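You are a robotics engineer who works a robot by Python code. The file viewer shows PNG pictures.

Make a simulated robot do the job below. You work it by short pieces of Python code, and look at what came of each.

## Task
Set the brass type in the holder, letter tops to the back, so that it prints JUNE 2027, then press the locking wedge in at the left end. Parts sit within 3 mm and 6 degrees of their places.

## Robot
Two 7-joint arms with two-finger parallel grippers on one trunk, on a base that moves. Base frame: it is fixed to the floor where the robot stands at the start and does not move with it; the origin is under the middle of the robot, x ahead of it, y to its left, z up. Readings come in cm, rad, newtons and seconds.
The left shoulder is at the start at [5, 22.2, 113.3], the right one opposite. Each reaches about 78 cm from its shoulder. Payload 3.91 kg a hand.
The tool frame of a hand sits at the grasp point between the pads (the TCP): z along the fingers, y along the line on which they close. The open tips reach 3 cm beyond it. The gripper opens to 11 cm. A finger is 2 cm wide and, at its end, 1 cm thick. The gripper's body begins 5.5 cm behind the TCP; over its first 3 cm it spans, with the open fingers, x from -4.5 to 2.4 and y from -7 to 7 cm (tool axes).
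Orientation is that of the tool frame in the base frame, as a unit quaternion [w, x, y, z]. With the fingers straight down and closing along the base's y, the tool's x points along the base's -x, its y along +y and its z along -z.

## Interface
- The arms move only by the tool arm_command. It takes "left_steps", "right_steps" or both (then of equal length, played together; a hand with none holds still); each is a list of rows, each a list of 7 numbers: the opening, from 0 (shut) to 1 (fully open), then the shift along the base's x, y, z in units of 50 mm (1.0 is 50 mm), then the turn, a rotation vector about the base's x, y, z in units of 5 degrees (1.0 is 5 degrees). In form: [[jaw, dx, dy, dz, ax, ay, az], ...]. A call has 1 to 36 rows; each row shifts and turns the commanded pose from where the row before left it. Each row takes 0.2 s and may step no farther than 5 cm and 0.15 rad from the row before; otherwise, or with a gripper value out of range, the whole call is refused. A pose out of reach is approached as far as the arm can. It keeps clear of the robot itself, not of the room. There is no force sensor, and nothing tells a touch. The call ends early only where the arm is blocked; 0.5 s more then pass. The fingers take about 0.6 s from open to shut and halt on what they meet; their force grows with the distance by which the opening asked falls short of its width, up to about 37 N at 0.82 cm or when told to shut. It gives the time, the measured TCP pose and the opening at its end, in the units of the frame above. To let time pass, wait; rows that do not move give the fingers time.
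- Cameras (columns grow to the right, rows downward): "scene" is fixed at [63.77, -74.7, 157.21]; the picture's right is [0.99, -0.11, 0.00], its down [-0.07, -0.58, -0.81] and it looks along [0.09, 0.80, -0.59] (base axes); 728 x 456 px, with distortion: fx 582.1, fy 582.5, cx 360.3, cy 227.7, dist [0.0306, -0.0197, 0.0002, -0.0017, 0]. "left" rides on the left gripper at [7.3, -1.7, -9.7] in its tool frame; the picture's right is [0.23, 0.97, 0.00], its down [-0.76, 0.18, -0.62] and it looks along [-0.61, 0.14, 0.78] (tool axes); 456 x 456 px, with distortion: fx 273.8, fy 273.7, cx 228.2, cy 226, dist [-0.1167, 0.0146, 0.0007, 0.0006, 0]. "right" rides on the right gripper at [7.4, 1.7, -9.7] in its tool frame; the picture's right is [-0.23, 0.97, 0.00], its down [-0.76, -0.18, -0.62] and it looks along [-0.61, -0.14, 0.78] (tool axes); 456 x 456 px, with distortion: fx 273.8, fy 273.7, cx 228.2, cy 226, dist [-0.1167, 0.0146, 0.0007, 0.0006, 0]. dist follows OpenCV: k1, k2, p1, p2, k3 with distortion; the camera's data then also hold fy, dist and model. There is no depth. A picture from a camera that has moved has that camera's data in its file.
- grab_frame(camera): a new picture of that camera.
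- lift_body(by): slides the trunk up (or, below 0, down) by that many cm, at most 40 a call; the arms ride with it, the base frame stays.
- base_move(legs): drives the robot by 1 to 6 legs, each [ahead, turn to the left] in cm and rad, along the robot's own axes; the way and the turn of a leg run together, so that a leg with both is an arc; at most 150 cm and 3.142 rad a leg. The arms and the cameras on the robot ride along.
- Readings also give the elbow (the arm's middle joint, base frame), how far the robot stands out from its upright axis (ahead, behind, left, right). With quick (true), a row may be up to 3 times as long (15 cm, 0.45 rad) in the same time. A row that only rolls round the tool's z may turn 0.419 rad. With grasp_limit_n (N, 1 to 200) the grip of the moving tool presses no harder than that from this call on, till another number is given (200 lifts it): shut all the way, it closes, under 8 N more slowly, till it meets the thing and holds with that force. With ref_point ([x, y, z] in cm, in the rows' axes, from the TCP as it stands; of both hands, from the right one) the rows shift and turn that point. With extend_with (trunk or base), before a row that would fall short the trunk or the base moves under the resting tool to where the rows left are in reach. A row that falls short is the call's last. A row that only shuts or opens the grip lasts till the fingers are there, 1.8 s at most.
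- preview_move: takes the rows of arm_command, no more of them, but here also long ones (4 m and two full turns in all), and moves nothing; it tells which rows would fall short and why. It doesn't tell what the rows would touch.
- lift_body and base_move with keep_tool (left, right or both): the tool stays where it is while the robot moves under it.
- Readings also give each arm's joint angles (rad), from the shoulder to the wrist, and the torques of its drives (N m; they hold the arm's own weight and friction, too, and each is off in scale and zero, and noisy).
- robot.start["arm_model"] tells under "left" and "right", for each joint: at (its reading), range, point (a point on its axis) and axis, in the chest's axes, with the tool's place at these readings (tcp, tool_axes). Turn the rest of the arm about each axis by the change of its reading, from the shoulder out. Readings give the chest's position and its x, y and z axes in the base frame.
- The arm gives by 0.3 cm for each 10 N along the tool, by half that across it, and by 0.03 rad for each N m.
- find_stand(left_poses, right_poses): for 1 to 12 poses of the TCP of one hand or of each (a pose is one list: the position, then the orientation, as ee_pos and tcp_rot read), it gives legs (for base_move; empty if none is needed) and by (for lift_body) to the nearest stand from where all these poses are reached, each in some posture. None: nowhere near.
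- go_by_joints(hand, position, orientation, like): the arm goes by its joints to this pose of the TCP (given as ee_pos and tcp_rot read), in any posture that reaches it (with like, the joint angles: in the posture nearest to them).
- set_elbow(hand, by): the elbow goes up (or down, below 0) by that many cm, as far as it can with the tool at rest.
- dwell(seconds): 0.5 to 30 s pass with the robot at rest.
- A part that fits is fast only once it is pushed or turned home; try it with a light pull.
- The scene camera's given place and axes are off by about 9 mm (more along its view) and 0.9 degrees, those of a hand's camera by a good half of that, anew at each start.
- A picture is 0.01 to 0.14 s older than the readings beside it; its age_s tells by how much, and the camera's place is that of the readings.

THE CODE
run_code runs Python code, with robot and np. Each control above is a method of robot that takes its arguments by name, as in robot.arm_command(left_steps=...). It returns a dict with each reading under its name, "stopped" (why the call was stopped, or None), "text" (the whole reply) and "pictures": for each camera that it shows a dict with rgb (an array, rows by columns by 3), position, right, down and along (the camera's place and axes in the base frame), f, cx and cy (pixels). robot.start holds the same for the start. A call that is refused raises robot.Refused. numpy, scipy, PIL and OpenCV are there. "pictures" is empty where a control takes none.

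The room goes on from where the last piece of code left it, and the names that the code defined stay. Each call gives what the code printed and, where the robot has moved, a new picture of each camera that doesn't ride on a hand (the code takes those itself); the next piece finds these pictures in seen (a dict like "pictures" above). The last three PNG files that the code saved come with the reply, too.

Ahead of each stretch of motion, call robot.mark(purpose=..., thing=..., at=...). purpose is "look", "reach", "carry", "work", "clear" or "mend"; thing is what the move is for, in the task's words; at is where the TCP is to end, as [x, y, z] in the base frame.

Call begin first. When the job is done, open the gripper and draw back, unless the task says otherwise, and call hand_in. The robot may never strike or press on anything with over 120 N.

Request:
begin()

```text
The code runs in /workdir/runs/start0.
time: 0.0
left_ee_pos: [23.76, 14.71, 118.84]
left_tcp_rot: [0.0, 0.0, 1.0, -0.001]
left_gripper_width: 11.01
left_joint angles: [2.07, 0.73, -1.093, 2.136, -0.757, 1.97, -1.466]
left_joint torques: [6.79, -0.27, 3.67, -2.68, -0.03, -0.03, -0.14]
left_elbow: [24.95, 40.91, 125.42]
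right_ee_pos: [33.37, -6.97, 115.11]
right_tcp_rot: [0.0, 0.0, 1.0, 0.0]
right_gripper_width: 10.98
right_joint angles: [1.824, 0.419, -1.126, 1.852, -1.161, 2.011, -1.562]
right_joint torques: [12.2, 0.08, 5.33, -2.12, 0.08, 0.24, 0.08]
right_elbow: [31.91, -32.54, 121.1]
trunk travel left (down, up): [-37.5, 10.7]
robot x, y, heading: [-0.3, 0.03, 0.002]
stands out: [39.0, 29.3, 47.7, 39.2]
chest position: [-0.08, -0.01, 113.27]
chest axes: [[1.0, 0.0, 0.0], [0.0, 1.0, 0.0], [0.0, 0.0, 1.0]]
at 0 s; pictures: scene
```

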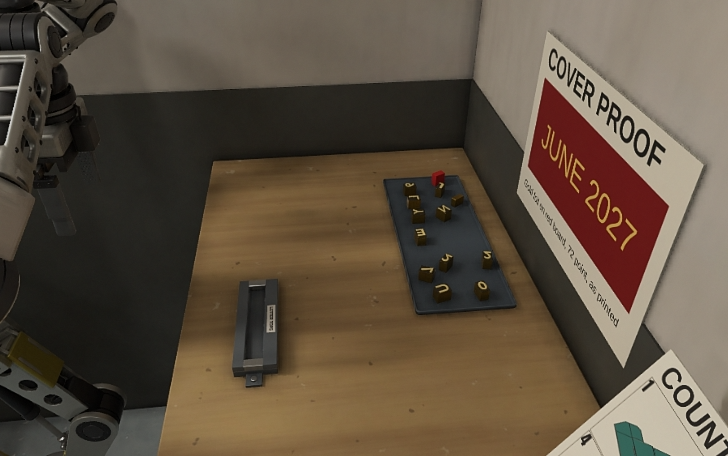

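```python
from PIL import Image
import cv2
print(robot.start.keys())
print({k:v for k,v in robot.start.items() if k not in('pictures','text')})
for c in ['scene','left','right']:
    r=robot.grab_frame(camera=c)
    p=r['pictures'][c]
    print({k:v for k,v in p.items() if k!='rgb'})
    im=Image.fromarray(p['rgb'])
    if c=='scene':
        S0=p
        im=im.crop((200,140,560,420)).resize((1440,1120),Image.LANCZOS)
    im.save(c+'.png')
```

```text
dict_keys(['stopped', 'text', 'time', 'left_ee_pos', 'left_tcp_rot', 'left_gripper_width', 'left_joint angles', 'left_joint torques', 'left_elbow', 'right_ee_pos', 'right_tcp_rot', 'right_gripper_width', 'right_joint angles', 'right_joint torques', 'right_elbow', 'trunk travel left (down, up)', 'robot x, y, heading', 'stands out', 'chest position', 'chest axes', 'pictures', 'arm_model'])
{'stopped': None, 'time': 0.0, 'left_ee_pos': [23.76, 14.71, 118.84], 'left_tcp_rot': [0.0, 0.0, 1.0, -0.001], 'left_gripper_width': 11.01, 'left_joint angles': [2.07, 0.73, -1.093, 2.136, -0.757, 1.97, -1.466], 'left_joint torques': [6.79, -0.27, 3.67, -2.68, -0.03, -0.03, -0.14], 'left_elbow': [24.95, 40.91, 125.42], 'right_ee_pos': [33.37, -6.97, 115.11], 'right_tcp_rot': [0.0, 0.0, 1.0, 0.0], 'right_gripper_width': 10.98, 'right_joint angles': [1.824, 0.419, -1.126, 1.852, -1.161, 2.011, -1.562], 'right_joint torques': [12.2, 0.08, 5.33, -2.12, 0.08, 0.24, 0.08], 'right_elbow': [31.91, -32.54, 121.1], 'trunk travel left (down, up)': [-37.5, 10.7], 'robot x, y, heading': [-0.3, 0.03, 0.002], 'stands out': [39.0, 29.3, 47.7, 39.2], 'chest position': [-0.08, -0.01, 113.27], 'chest axes': [[1.0, 0.0, 0.0], [0.0, 1.0, 0.0], [0.0, 0.0, 1.0]], 'arm_model': {'left': {'at': [2.07014, 0.73025, -1.0917, 2.13576, -0.75677, 1.96978, -1.46538], 'range':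 [[-1.15192, 2.96706], [-0.40143, 2.56563], [-2.56563, 2.56563], [0.03491, 2.51327], [-2.86234, 2.86234], [-2.00713, 2.00713], [-3.00197, 3.00197]], 'point': [[5.0, 15.78, 0.0], [5.0, 22.22, 0.0], [10.84, 28.18, 3.19], [25.06, 40.75, 11.99], [25.59, 32.74, 16.93], [23.67, 14.81, 24.57], [23.68, 14.8, 19.07]], 'axis': [[0.0, -1.0, 0.0], [-0.4789, 0.0, 0.8779], [-0.654, -0.6671, -0.3568], [0.6949, -0.3434, -0.6318], [0.0976, 0.9155, -0.3903], [0.9944, -0.1058, 0.0006], [-0.0003, 0.0019, 1.0]], 'slides': [False, False, False, False, False, False, False], 'tcp': [23.68, 14.77, 5.57], 'tool_axes': [[-1.0, 0.0005, -0.0003], [0.0005, 1.0, -0.0019], [0.0003, -0.0019, -1.0]]}, 'right': {'at': [1.823, 0.41836, -1.12539, 1.85214, -1.16099, 2.00992, -1.5619], 'range': [[-1.15192, 2.96706], [-0.40143, 2.56563], [-2.56563, 2.56563], [0.03491, 2.51327], [-2.86234, 2.86234], [-2.00713, 2.00713], [-3.00197, 3.00197]], 'point': [[5.0, -15.78, 0.0], [5.0, -22.22, 0.0], [12.9, -25.85, 2.04], [31.83, -32.66, 7.8], [33.59, -24.65, 12.44], [33.44, -6.92, 20.77], [33.44, -6.92, 15.27]], 'axis': [[0.0, -1.0, 0.0], [0.2495, 0.0, -0.9684], [0.8849, -0.4062, 0.228], [-0.3946, -0.3937, 0.8302], [-0.008, 0.905, 0.4253], [-1.0, -0.0089, 0.0003], [-0.0003, 0.0001, -1.0]], 'slides': [False, False, False, False, False, False, False], 'tcp': [33.43, -6.92, 1.77], 'tool_axes': [[-1.0, 0.0, 0.0003], [0.0, 1.0, 0.0001], [-0.0003, 0.0001, -1.0]]}}}
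{'position': array([ 63.77, -74.7 , 157.21]), 'right': array([ 0.9936, -0.1134,  0.    ]), 'down': array([-0.0666, -0.5841, -0.8089]), 'along': array([ 0.0917,  0.8037, -0.5879]), 'f': 582.1, 'cx': 360.3, 'cy': 227.7, 'fy': 582.5, 'dist': array([ 0.0306, -0.0197,  0.0002, -0.0017,  0.    ]), 'model': 'radial', 'age_s': 0.021}
{'position': array([ 16.51,  13.11, 128.67]), 'right': array([-0.226 ,  0.9742, -0.0015]), 'down': array([0.7613, 0.1776, 0.6236]), 'along': array([ 0.6077,  0.1398, -0.7817]), 'f': 273.8, 'cx': 228.2, 'cy': 226.0, 'fy': 273.7, 'dist': array([-0.1167,  0.0146,  0.0007,  0.0006,  0.    ]), 'model': 'radial', 'age_s': 0.047}
{'position': array([ 26.01,  -5.29, 124.85]), 'right': array([2.258e-01, 9.742e-01, 2.000e-04]), 'down': array([ 0.7626, -0.1768,  0.6222]), 'along': array([ 0.6062, -0.1403, -0.7828]), 'f': 273.8, 'cx': 228.2, 'cy': 226.0, 'fy': 273.7, 'dist': array([-0.1167,  0.0146,  0.0007,  0.0006,  0.    ]), 'model': 'radial', 'age_s': 0.043}
at 0 s; pictures: scene.png, left.png, right.png
```

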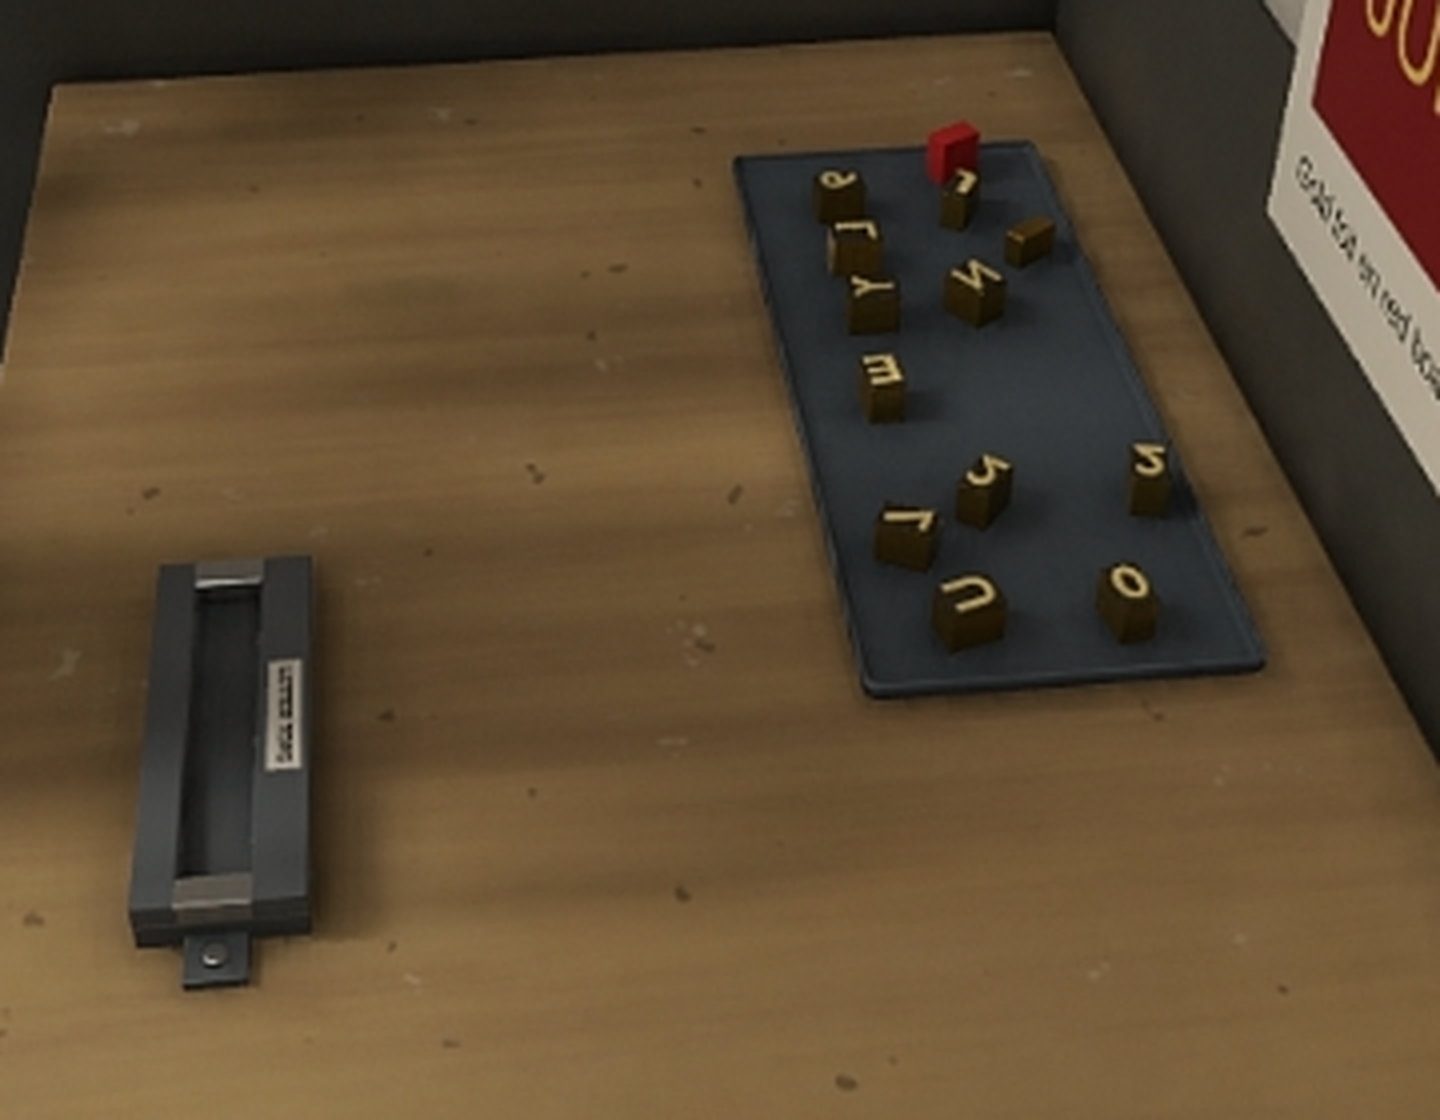

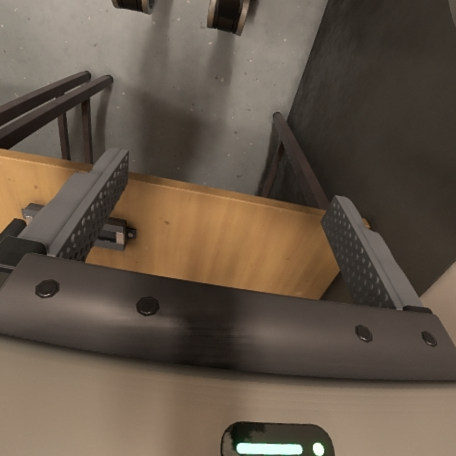

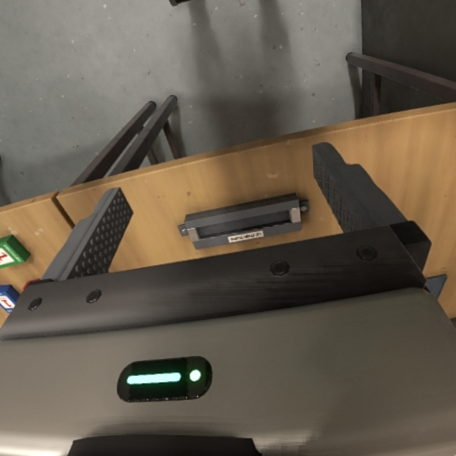

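```python
def ray(p,u,v):
    K=np.array([[p['f'],0,p['cx']],[0,p['fy'],p['cy']],[0,0,1]])
    n=cv2.undistortPointsIter(np.array([[[u,v]]],float),K,np.array(p['dist'],float),None,None,(3,100,1e-9))[0,0]
    d=n[0]*np.array(p['right'])+n[1]*np.array(p['down'])+np.array(p['along'])
    return np.array(p['position'],float),d/np.linalg.norm(d)
def onz(p,u,v,z):
    o,d=ray(p,u,v); return o+d*(z-o[2])/d[2]
def proj(p,X):
    X=np.atleast_2d(np.array(X,float))-np.array(p['position'])
    R=np.array([p['right'],p['down'],p['along']])
    Xc=X@R.T
    K=np.array([[p['f'],0,p['cx']],[0,p['fy'],p['cy']],[0,0,1]])
    return cv2.projectPoints(Xc,np.zeros(3),np.zeros(3),K,np.array(p['dist'],float))[0][:,0]
def tri(obs):
    A=np.zeros((3,3));b=np.zeros(3);rs=[]
    for p,u,v in obs:
        o,d=ray(p,u,v);M=np.eye(3)-np.outer(d,d);A+=M;b+=M@o;rs.append((o,M))
    X=np.linalg.solve(A,b)
    return X,[float(np.linalg.norm(M@(X-o))) for o,M in rs]
from PIL import ImageDraw
def zoom(p,box,s,name,grid=10,gain=1.0):
    rgb=p['rgb'] if isinstance(p,dict) else p
    x0,y0,x1,y1=box
    a=np.clip(rgb.astype(float)*gain,0,255).astype(np.uint8)
    im=Image.fromarray(a).crop(box).resize(((x1-x0)*s,(y1-y0)*s),Image.BICUBIC)
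    d=ImageDraw.Draw(im)
    if grid:
        for x in range((x0//grid+1)*grid,x1,grid):
            X=(x-x0+.5)*s; d.line([X,0,X,8],fill='yellow'); d.text((X+2,8),str(x),fill='yellow')
        for y in range((y0//grid+1)*grid,y1,grid):
            Y=(y-y0+.5)*s; d.line([0,Y,8,Y],fill='yellow'); d.text((10,Y-5),str(y),fill='yellow')
    if name: im.save(name)
    return im
def avg(cam,n=6):
    ps=[robot.grab_frame(camera=cam)['pictures'][cam] for i in range(n)]
    p=dict(ps[-1]); p['rgb']=np.mean([q['rgb'].astype(float) for q in ps],0).round().astype(np.uint8); return p
S0=avg('scene');R0=avg('right');L0=avg('left')
zoom(S0,(215,265,305,395),9,'a.png',gain=1.5)
zoom(R0,(170,180,320,260),9,'b.png',gain=1.3)
zoom(S0,(380,160,525,320),8,'c.png',gain=1.5)
print(robot.grab_frame(camera='scene')['time'])
```

```text
Traceback (most recent call last):
  File "code2", line 42, in <module>
    print(robot.grab_frame(camera='scene')['time'])
          ~~~~~~~~~~~~~~~~~~~~~~~~~~~~~~~~^^^^^^^^
KeyError: 'time'
at 0 s; pictures: a.png, b.png, c.png
```

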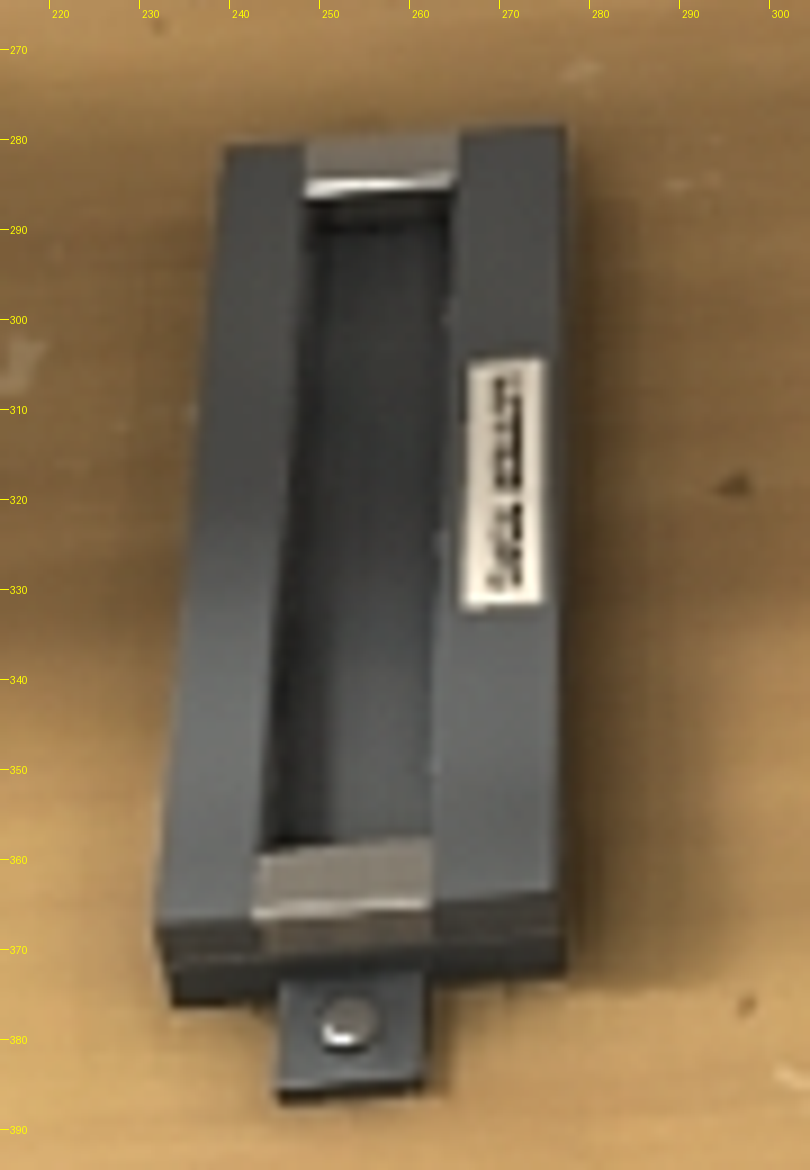

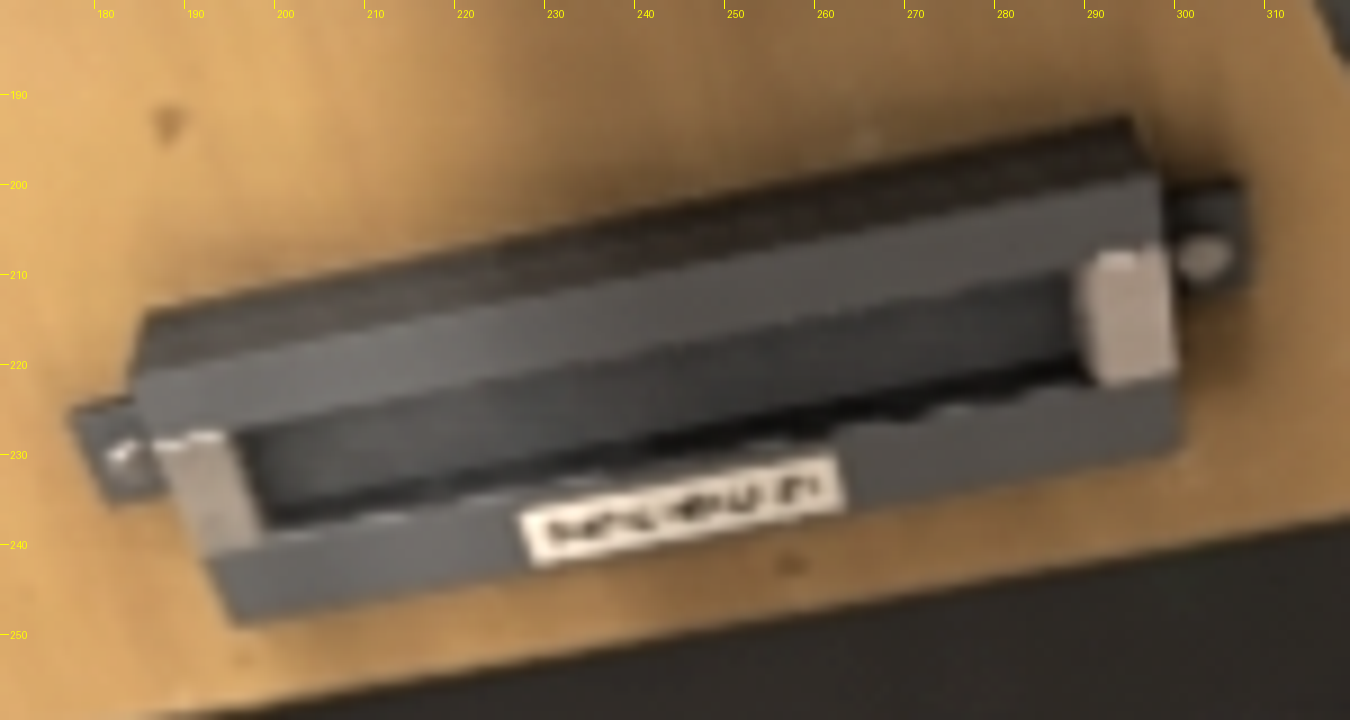

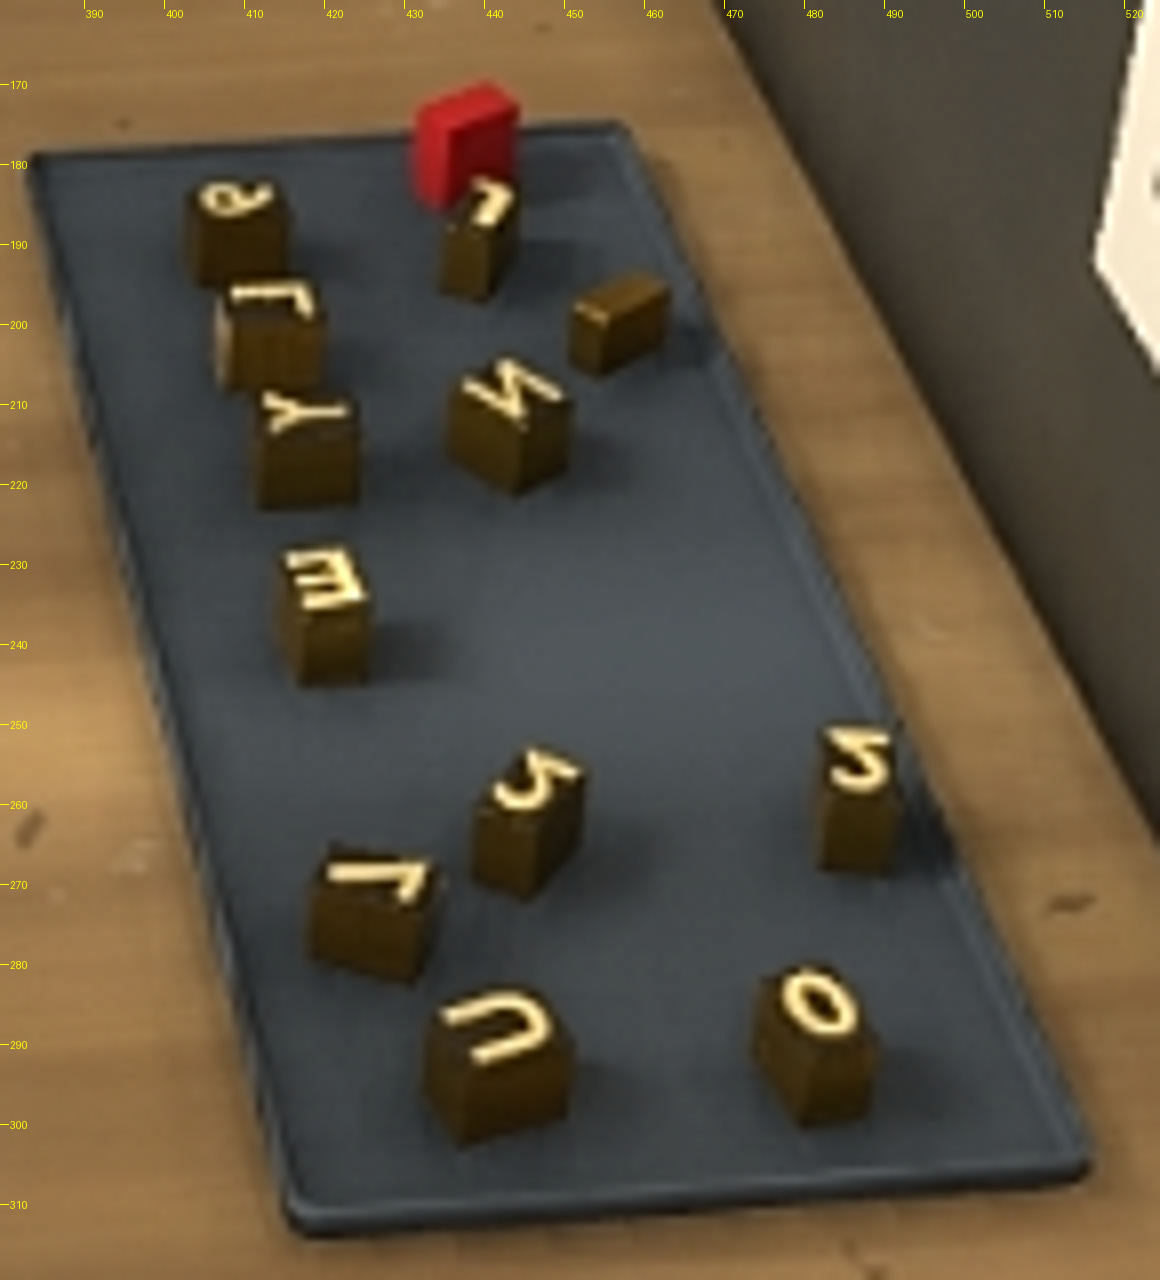

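```python
np.set_printoptions(precision=2,suppress=True,linewidth=150)
for n,s,r in [('FL',(239.3,280.6),(298,198.7)),('BL',(277.3,278.3),(301,229.5)),('FR',(231.5,367),(184,221.5)),('BR',(276.3,363.5),(195,249.3)),('screw',(253.3,377.8),(184.5,230.5)),('FRbot',(233.5,376.3),(185.5,214.3))]:
    print(n,tri([(S0,*s),(R0,*r)]))
zoom(L0,(10,190,150,270),9,'b.png',gain=1.3)
```

```text
FL (array([50.93,  0.77, 91.23]), [1.5327787342079722, 1.5327787342079644])
BL (array([57.35,  0.89, 90.9 ]), [1.5376283493579512, 1.537628349357928])
FR (array([ 50.84, -17.34,  91.16]), [1.1684685763961549, 1.1684685763961415])
BR (array([ 57.23, -17.49,  91.02]), [1.254148497899572, 1.25414849789956])
screw (array([ 53.81, -18.44,  89.64]), [1.207547762621274, 1.2075477626212723])
FRbot (array([ 50.88, -17.36,  89.18]), [1.1646117894145351, 1.1646117894145223])
at 0 s; pictures: b.png
```

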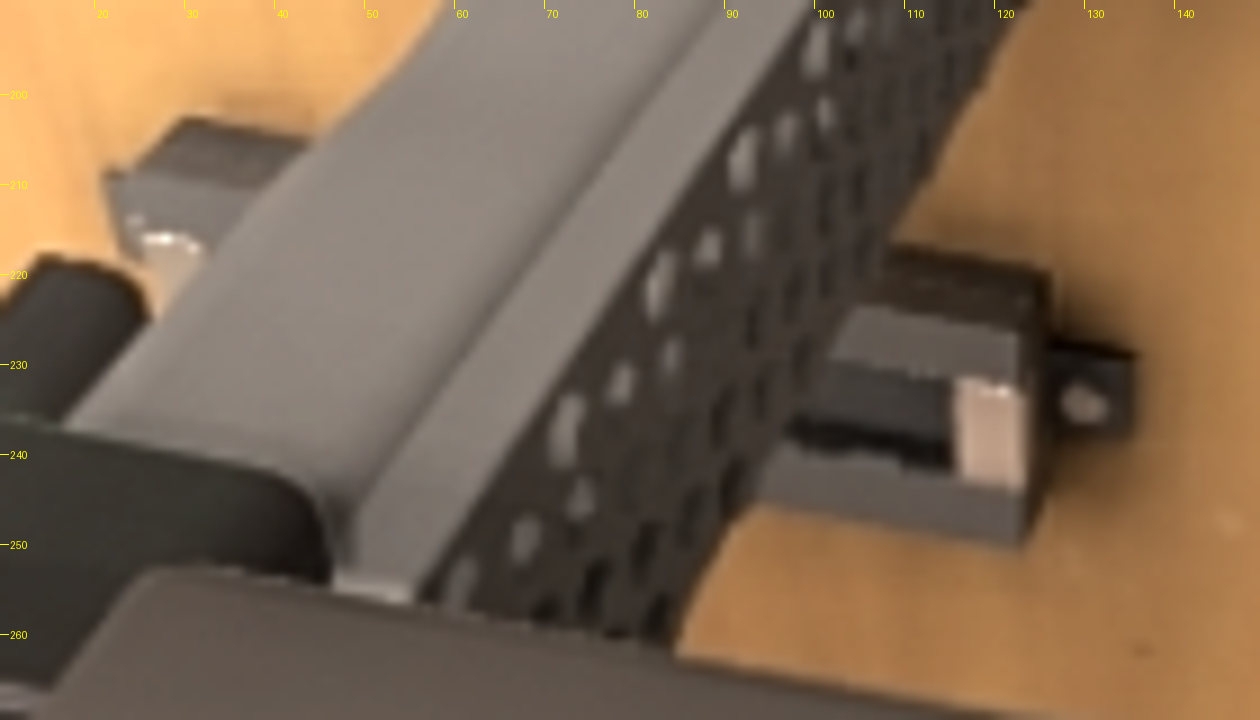

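```python
for n,s,r,l in [('FL',(239.3,280.6),(298,198.7),(122.5,226)),('BL',(277.3,278.3),(301,229.5),(123,250)),('FR',(231.5,367),(184,221.5),(21,208.5)),('FRbot',(233.5,376.3),(185.5,214.3),(29.5,202.5))]:
    print(n,'RL',tri([(L0,*l),(R0,*r)]),'SL',tri([(L0,*l),(S0,*s)]))
for z in (88,89,90,91):
  print(z)
  for n,uv in dict(nine=(409,184),L=(413.5,196.5),Y=(417.5,210.5),E=(420,231.5),N=(443.5,208.5),J=(440.5,184.5),sp=(457,197),w=(437.5,172.5),twoA=(446,257),twoB=(486.7,254.3),seven=(426.5,269),U=(441.5,287.5),O=(482,285)).items():
    print(n,onz(S0,*uv,z+2.5),end='; ')
  print()
  for uv in [(383,179),(457.5,175),(417,312),(515,305),(213,160),(464,148),(160,450)]: print(onz(S0,*uv,z),end=' ')
  print()
```

```text
FL RL (array([52.  ,  0.44, 88.22]), [0.4592889041044945, 0.4592889041044797]) SL (array([51.13,  1.74, 91.06]), [0.9562269806650623, 0.9562269806650449])
BL RL (array([58.56,  0.47, 88.19]), [0.4227292160262919, 0.42272921602629704]) SL (array([57.55,  1.68, 90.88]), [0.9997619753605091, 0.9997619753605158])
FR RL (array([ 50.74, -18.15,  90.13]), [0.3010256712733436, 0.3010256712733541]) SL (array([ 51.05, -17.05,  91.2 ]), [0.8453232343672678, 0.8453232343672648])
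FRbot RL (array([ 51.66, -18.59,  86.85]), [0.35943045483337366, 0.35943045483338826]) SL (array([ 51.11, -16.77,  88.94]), [0.7487741514663796, 0.7487741514663755])
88
nine [86.53 31.34 90.5 ]; L [86.57 26.32 90.5 ]; Y [86.4  21.08 90.5 ]; E [85.5  13.95 90.5 ]; N [91.81 21.19 90.5 ]; J [93.28 30.36 90.5 ]; sp [95.61 25.09 90.5 ]; w [93.75 35.43 90.5 ]; twoA [88.67  5.71 90.5 ]; twoB [96.26  5.64 90.5 ]; seven [84.45  2.78 90.5 ]; U [85.99 -2.32 90.5 ]; O [93.04 -2.47 90.5 ]; 
[81.86 38.12 88.  ] [99.21 37.92 88.  ] [81.33 -5.17 88.  ] [98.29 -5.37 88.  ] [42.61 51.35 88.  ] [104.04  50.49  88.  ] [ 42.69 -26.61  88.  ] 
89
nine [86.18 29.75 91.5 ]; L [86.22 24.8  91.5 ]; Y [86.06 19.65 91.5 ]; E [85.17 12.62 91.5 ]; N [91.39 19.75 91.5 ]; J [92.84 28.78 91.5 ]; sp [95.13 23.59 91.5 ]; w [93.3  33.77 91.5 ]; twoA [88.3  4.5 91.5]; twoB [95.78  4.43 91.5 ]; seven [84.14  1.62 91.5 ]; U [85.66 -3.4  91.5 ]; O [92.6  -3.55 91.5 ]; 
[81.6  36.49 89.  ] [98.7  36.29 89.  ] [81.08 -6.17 89.  ] [97.79 -6.37 89.  ] [42.91 49.53 89.  ] [103.46  48.68  89.  ] [ 43.   -27.31  89.  ] 
90
nine [85.84 28.16 92.5 ]; L [85.88 23.29 92.5 ]; Y [85.72 18.21 92.5 ]; E [84.85 11.29 92.5 ]; N [90.97 18.32 92.5 ]; J [92.4  27.21 92.5 ]; sp [94.66 22.09 92.5 ]; w [92.85 32.12 92.5 ]; twoA [87.93  3.3  92.5 ]; twoB [95.29  3.23 92.5 ]; seven [83.83  0.46 92.5 ]; U [85.32 -4.49 92.5 ]; O [92.16 -4.64 92.5 ]; 
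[81.34 34.86 90.  ] [98.19 34.66 90.  ] [80.82 -7.18 90.  ] [97.29 -7.38 90.  ] [43.22 47.71 90.  ] [102.88  46.87  90.  ] [ 43.3 -28.   90. ] 
91
nine [85.5  26.57 93.5 ]; L [85.54 21.77 93.5 ]; Y [85.38 16.77 93.5 ]; E [84.52  9.96 93.5 ]; N [90.55 16.88 93.5 ]; J [91.95 25.63 93.5 ]; sp [94.18 20.6  93.5 ]; w [92.4  30.47 93.5 ]; twoA [87.55  2.09 93.5 ]; twoB [94.8   2.02 93.5 ]; seven [83.52 -0.71 93.5 ]; U [84.99 -5.57 93.5 ]; O [91.72 -5.72 93.5 ]; 
[81.08 33.23 91.  ] [97.68 33.04 91.  ] [80.57 -8.18 91.  ] [96.79 -8.38 91.  ] [43.52 45.88 91.  ] [102.3   45.06  91.  ] [ 43.61 -28.7   91.  ]
at 0 s; pictures: none, as the robot has not moved
```

```python
from scipy.spatial.transform import Rotation as Rot
def Rdown(yaw_deg):
    # yaw = direction of the tool's x (camera side) in the base frame
    a=np.radians(yaw_deg)
    x=np.array([np.cos(a),np.sin(a),0]);z=np.array([0,0,-1.]);y=np.cross(z,x)
    return np.array([x,y,z]).T
def R2q(R):
    q=Rot.from_matrix(R).as_quat();return [float(q[3]),float(q[0]),float(q[1]),float(q[2])]
def q2R(q): return Rot.from_quat([q[1],q[2],q[3],q[0]]).as_matrix()
def P(p,R): return [float(v) for v in p]+R2q(R)
print(robot.find_stand(right_poses=[P((55,-15,92),Rdown(90)),P((96,5,92),Rdown(0))])['text'])
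print(robot.find_stand(right_poses=[P((96,5,92),Rdown(0))])['text'])
print(robot.find_stand(right_poses=[P((86,-3,92),Rdown(0))])['text'])
print(robot.find_stand(left_poses=[P((96,25,92),Rdown(0))])['text'])
print(robot.find_stand(left_poses=[P((86,14,92),Rdown(0))])['text'])
print(robot.find_stand(left_poses=[P((96,25,92),Rdown(0)),P((55,-15,92),Rdown(90))])['text'])
zoom(S0,(0,0,220,456),3,'a.png',grid=20,gain=2)
zoom(L0,(0,0,456,456),2,'b.png',grid=20,gain=1.3)
zoom(R0,(0,0,456,456),2,'c.png',grid=20,gain=1.3)
```

```text
legs: [[22.5, 0.0], [0.0, 1.571]]
by: 0.0
legs: [[22.5, 0.0], [0.0, 1.571]]
by: 0.0
legs: [[0.0, 0.588], [27.04, 0.0], [0.0, -0.065]]
by: 0.0
legs: [[0.0, 0.588], [27.04, 0.0], [0.0, -2.159]]
by: 0.0
legs: [[22.5, 0.0], [0.0, -0.524]]
by: 0.0
legs: [[0.0, 0.588], [27.04, 0.0], [0.0, -2.159]]
by: 0.0
at 0 s; pictures: scene, a.png, b.png, c.png
```

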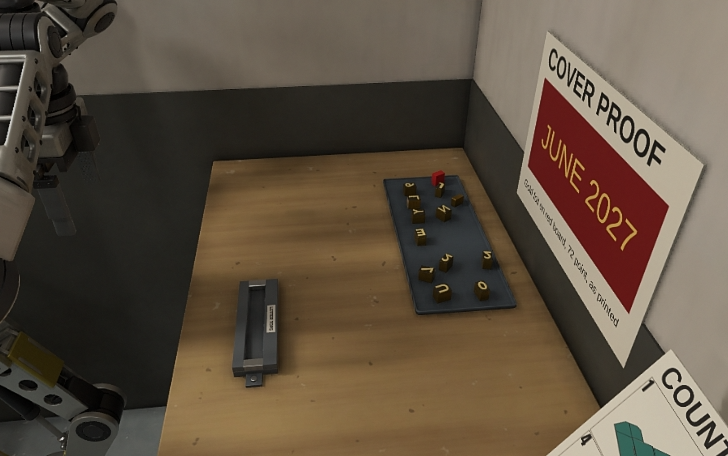

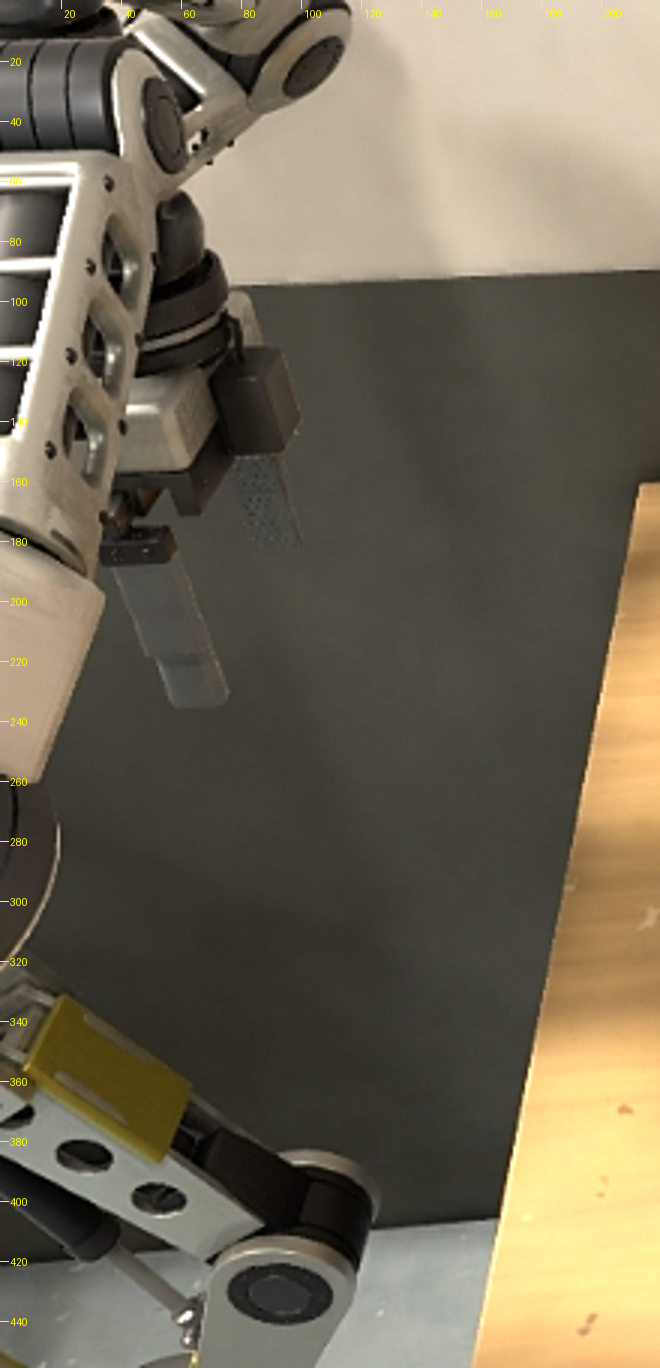

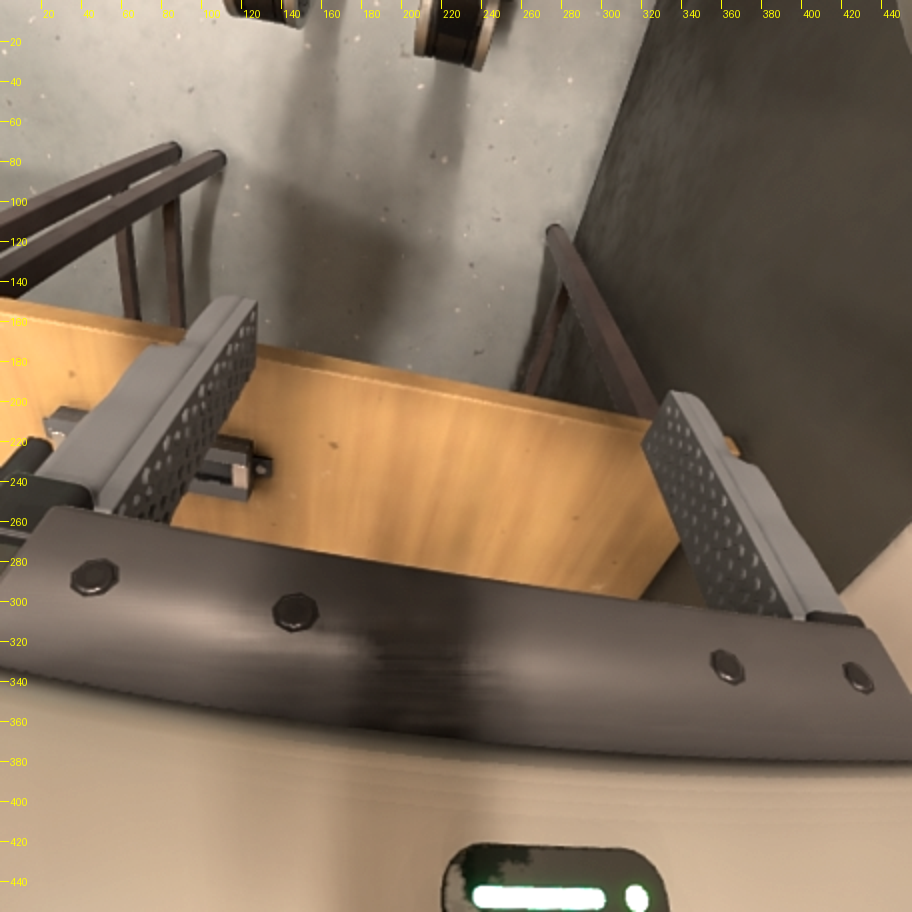

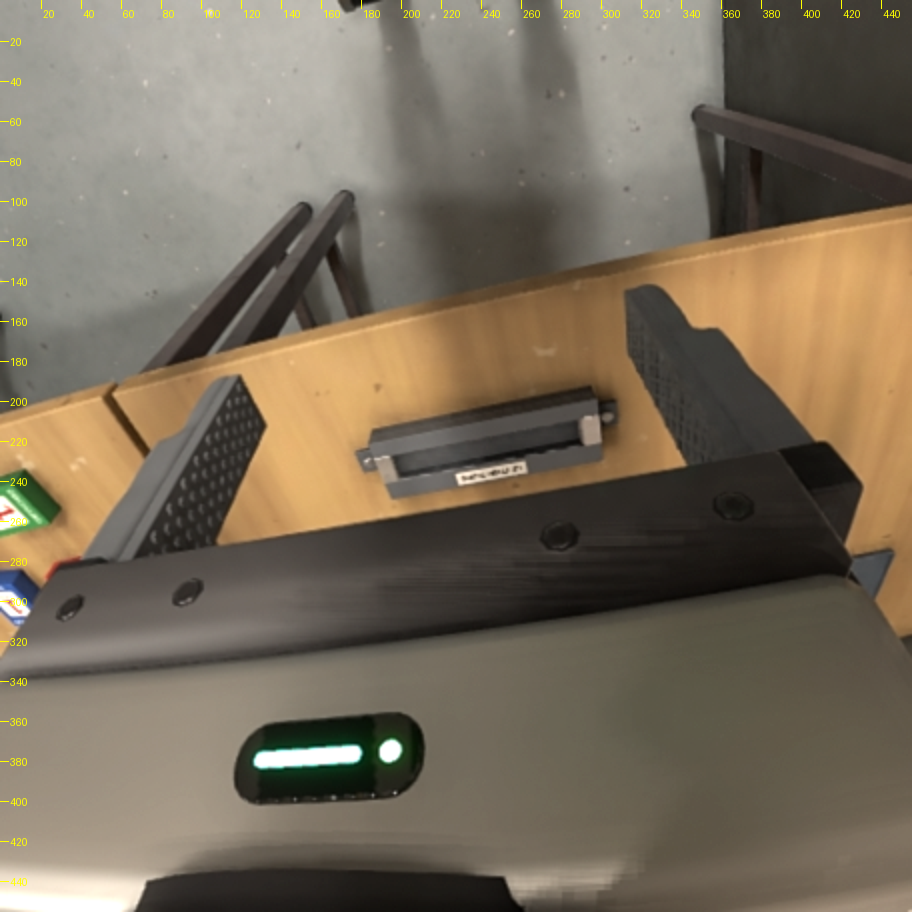

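```python
print('knee',tri([(S0,100,412),(L0,227,12)]))
for uv in [(93,430.5),(108,398),(123,400),(22,331),(62,361),(8,355),(55,385),(0,320)]:
    o,d=ray(S0,*uv)
    print(uv,[o+d*(y-o[1])/d[1] for y in (0,5,10,15)])
print('legs L',onz(L0,277,114,0),onz(L0,110,78,0),onz(L0,88,73,0),'wall',onz(L0,322,0,0),onz(L0,290,110,0))
print('legs R',onz(R0,348,56,0),onz(R0,173,97,0),onz(R0,152,102,0),'wall',onz(R0,361,0,0),onz(R0,361,110,0))
for z in (86,87,88,89):
    print(z,'edge R',onz(R0,56,195,z),onz(R0,230,150,z),onz(R0,440,110,z),'edge L',onz(L0,10,155,z),onz(L0,200,190,z),onz(L0,368,224,z))
zoom(L0,(90,0,270,60),7,'a.png',gain=1.5)
zoom(S0,(0,300,140,456),7,'b.png',gain=2.2)
```

```text
knee (array([14.92, 12.47, 47.43]), [0.77720318618646, 0.7772031861864552])
(93, 430.5) [array([20.05,  0.  , 58.18]), array([17.12,  5.  , 51.55]), array([14.2 , 10.  , 44.92]), array([11.27, 15.  , 38.29])]
(108, 398) [array([25.03,  0.  , 67.28]), array([22.44,  5.  , 61.26]), array([19.84, 10.  , 55.24]), array([17.25, 15.  , 49.22])]
(123, 400) [array([27.5,  0. , 66.3]), array([25.07,  5.  , 60.22]), array([22.64, 10.  , 54.13]), array([20.21, 15.  , 48.05])]
(22, 331) [array([15.93,  0.  , 86.08]), array([12.73,  5.  , 81.31]), array([ 9.52, 10.  , 76.55]), array([ 6.32, 15.  , 71.79])]
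(62, 361) [array([19.97,  0.  , 78.16]), array([17.04,  5.  , 72.87]), array([14.11, 10.  , 67.58]), array([11.18, 15.  , 62.29])]
(8, 355) [array([11.99,  0.  , 80.77]), array([ 8.52,  5.  , 75.66]), array([ 5.05, 10.  , 70.54]), array([ 1.59, 15.  , 65.42])]
(55, 385) [array([17.08,  0.  , 72.18]), array([13.96,  5.  , 66.48]), array([10.83, 10.  , 60.79]), array([ 7.71, 15.  , 55.1 ])]
(0, 320) [array([13.47,  0.  , 88.91]), array([10.1 ,  5.  , 84.34]), array([ 6.74, 10.  , 79.77]), array([ 3.37, 15.  , 75.2 ])]
legs L [46.98 43.08  0.  ] [ 47.34 -33.21   0.  ] [ 46.87 -43.15   0.  ] wall [-0.49 46.07  0.  ] [43.76 48.32  0.  ]
legs R [47.01 40.2   0.  ] [ 47.55 -34.87   0.  ] [ 47.24 -44.59   0.  ] wall [27.43 45.93  0.  ] [70.83 46.04  0.  ]
86 edge R [ 42.56 -39.95  86.  ] [41.99 -8.71 86.  ] [41.94 22.8  86.  ] edge L [ 42.69 -20.93  86.  ] [42.72 13.88 86.  ] [42.68 48.41 86.  ]
87 edge R [ 42.13 -39.06  87.  ] [41.58 -8.62 87.  ] [41.53 22.08 87.  ] edge L [ 42.08 -20.13  87.  ] [42.1  13.86 87.  ] [42.06 47.59 87.  ]
88 edge R [ 41.71 -38.17  88.  ] [41.17 -8.54 88.  ] [41.12 21.35 88.  ] edge L [ 41.47 -19.33  88.  ] [41.49 13.85 88.  ] [41.45 46.76 88.  ]
89 edge R [ 41.28 -37.28  89.  ] [40.76 -8.45 89.  ] [40.71 20.63 89.  ] edge L [ 40.85 -18.54  89.  ] [40.87 13.83 89.  ] [40.84 45.93 89.  ]
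at 0 s; pictures: a.png, b.png
```

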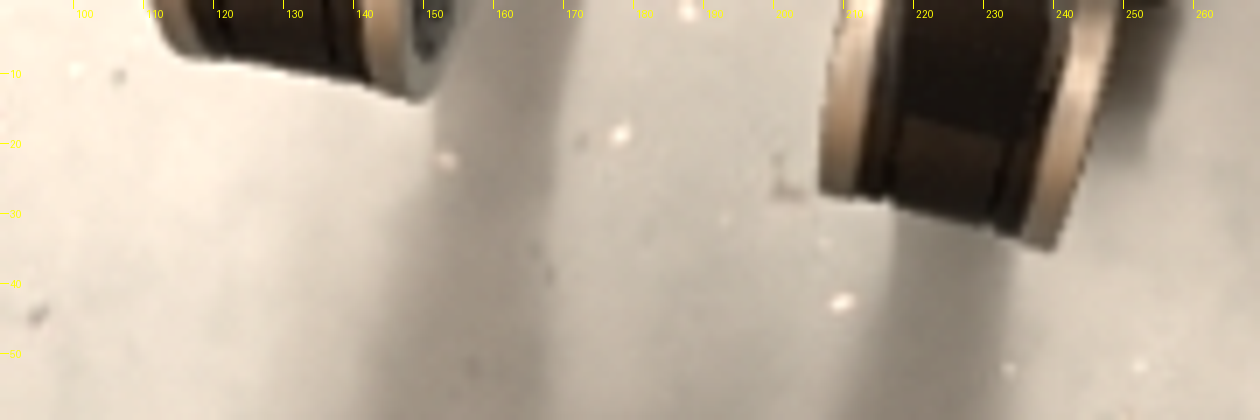

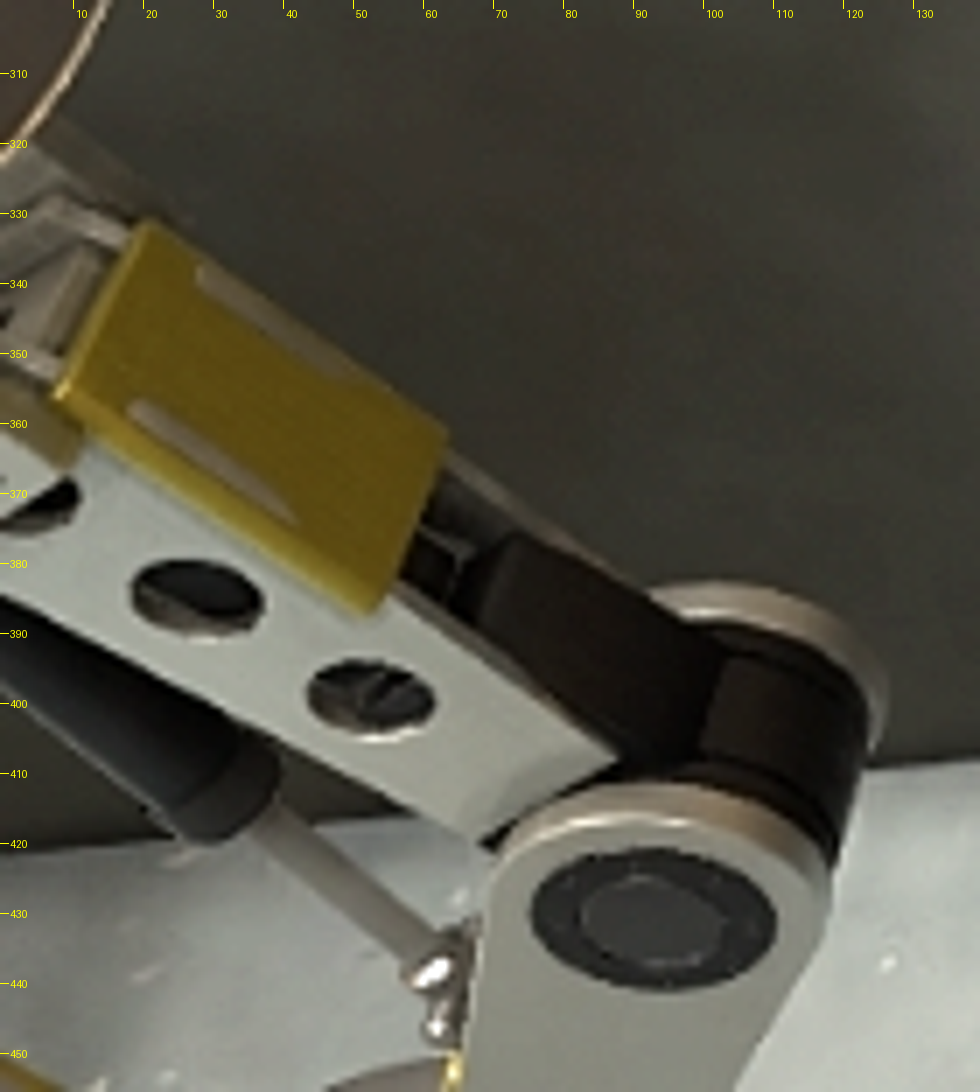

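```python
from scipy.optimize import least_squares
AM=robot.start['arm_model']
def fk(h,q,full=False):
    m=AM[h];R=np.eye(3);t=np.zeros(3);pts=[]
    for i in range(7):
        a=np.array(m['axis'][i]);a=a/np.linalg.norm(a);p=np.array(m['point'][i])
        pts.append(R@p+t)
        Ri=Rot.from_rotvec(a*(q[i]-m['at'][i])).as_matrix()
        t=t+R@(p-Ri@p);R=R@Ri
    pos=R@np.array(m['tcp'])+t;Rt=R@np.array(m['tool_axes']).T
    return (pos,Rt,np.array(pts)) if full else (pos,Rt)
def Rz(a): return Rot.from_euler('z',a,degrees=True).as_matrix()
def ik(h,pos,R,q0,elbow=None,w=0.02):
    rg=np.array(AM[h]['range'])
    def f(q):
        p,Rt,pts=fk(h,q,True)
        e=[p-pos,30*Rot.from_matrix(Rt@R.T).as_rotvec(),w*(q-q0)]
        if elbow is not None: e.append([0.05*(pts[3][2]-elbow)])
        return np.concatenate(e)
    s=least_squares(f,np.clip(q0,rg[:,0]+.021,rg[:,1]-.021),bounds=(rg[:,0]+.02,rg[:,1]-.02))
    return s.x,np.linalg.norm(s.fun[:6])
qL0=np.array(AM['left']['at']);qR0=np.array(AM['right']['at'])
# max wrist reach
for q4 in (0.035,0.3,0.5,0.7,2.3,2.513):
    q=qL0.copy();q[3]=q4;p,R,pts=fk('left',q,True);print(q4,np.linalg.norm(pts[5]-pts[1]))
def local(base,p,R,zc=113.27):
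    Rb=Rz(base[2]);return Rb.T@(np.array(p)-[base[0],base[1],zc]),Rb.T@R
T={'J':((93,29,93),160),'U':((86,-3,93),110),'N':((91.5,20,93),225),'E':((85.5,13,93),0),'sp':((95,24,93),135),'2A':((88.5,5,93),150),'0':((93,-3,93),190),'2B':((95.5,5,93),175),'7':((84,2,93),-110),'w':((93.3,34,93),135),'hR':((55,-16,94),-90),'hL':((55,-1,94),-90)}
for base in [(23,7,-45),(23,5,-52)]:
    print(base,'shoulder',Rz(base[2])@[5,22.2,0]+[base[0],base[1],0])
    for n,(p,y) in T.items():
        pl,Rl=local(base,p,Rdown(y));best=None
        for q7 in (-2.5,0,2.5):
            q0=qL0.copy();q0[6]=q7
            q,e=ik('left',pl,Rl,q0,elbow=2)
            if best is None or e<best[1]-.05: best=(q,e)
        pts=fk('left',best[0],True)[2]
        print(n,best[0],round(best[1],2),'elbow',Rz(base[2])@pts[3]+[base[0],base[1],113.3])
```

```text
0.035 58.61246538308591
0.3 58.49174964970525
0.5 57.721069335548805
0.7 56.37382523075578
2.3 27.581644894597318
2.513 21.923237658563806
(23, 7, -45) shoulder [42.23 19.16  0.  ]
J [ 2.49  1.56 -2.55  1.24 -1.58  1.51 -2.98] 2.2 elbow [ 64.81  38.68 113.41]
U [ 2.    0.83 -2.35  1.3  -1.15  1.23  2.98] 0.05 elbow [ 71.11  20.1  120.76]
N [ 2.05  1.41 -2.2   1.29 -1.46  1.45 -1.72] 0.0 elbow [ 67.25  35.32 115.26]
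E [ 2.03  1.4  -2.14  1.6  -1.5   1.45  0.95] 0.0 elbow [ 67.33  35.19 115.27]
sp [ 1.95  1.35 -2.14  1.02 -1.4   1.45  2.78] 0.0 elbow [ 68.1   33.92 115.27]
2A [ 1.75  1.13 -1.88  1.34 -1.46  1.45 -2.69] 0.0 elbow [ 70.8   27.56 115.29]
0 [ 1.69  0.75 -1.91  0.81 -1.33  1.44 -2.16] 0.0 elbow [ 71.88  16.4  115.29]
2B [ 1.71  0.92 -1.93  0.84 -1.34  1.44 -2.56] 0.0 elbow [ 71.93  21.33 115.29]
7 [ 1.75  1.13 -1.85  1.52 -1.49  1.45 -0.76] 0.0 elbow [ 70.82  27.48 115.29]
w [ 2.48  1.56 -2.55  1.01 -1.52  1.52  2.59] 0.01 elbow [ 64.86  38.62 113.48]
hR [ 1.65  0.49 -1.67  1.9  -1.52  1.49  0.62] 0.0 elbow [ 70.04   8.53 115.3 ]
hL [ 1.69  0.96 -1.71  2.44 -1.56  1.49  0.7 ] 0.0 elbow [ 71.84  22.33 115.3 ]
(23, 5, -52) shoulder [43.57 14.73  0.  ]
J [ 0.19  1.9  -0.82  1.14 -0.98  1.19  2.98] 0.04 elbow [ 66.04  32.54 121.6 ]
U [ 2.21  1.08 -2.55  1.45 -1.21  1.23  2.98] 0.56 elbow [ 71.88  20.26 120.96]
N [ 0.93  1.7  -1.07  1.35 -1.47  1.45 -1.78] 0.0 elbow [ 66.39  33.87 115.25]
E [ 1.    1.71 -1.11  1.69 -1.51  1.45  0.9 ] 0.0 elbow [ 66.14  34.16 115.26]
sp [ 0.45  1.66 -0.63  1.08 -1.42  1.45  2.72] 0.0 elbow [ 67.57  32.37 115.21]
2A [ 2.01  1.4  -2.13  1.48 -1.48  1.45 -2.7 ] 0.0 elbow [ 70.54  27.36 115.27]
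0 [ 1.74  1.07 -1.91  1.06 -1.41  1.45 -2.09] 0.0 elbow [ 73.19  17.74 115.29]
2B [ 1.8   1.21 -1.98  1.04 -1.4   1.45 -2.52] 0.0 elbow [ 72.44  22.04 115.29]
7 [ 1.65 -0.21  1.7   1.66  1.51  1.45 -2.46] 0.0 elbow [ 58.46 -11.04 115.29]
w [ 1.16  1.77 -1.37  1.   -1.39  1.45  2.49] 0.0 elbow [ 64.68  35.73 115.28]
hR [ 1.66  0.71 -1.68  2.09 -1.54  1.49  0.72] 0.0 elbow [ 72.32   6.98 115.3 ]
hL [ 1.77  1.16 -1.8   2.49 -1.52  1.49  0.66] 2.56 elbow [ 72.78  20.43 115.56]
at 0 s; pictures: none, as the robot has not moved
```

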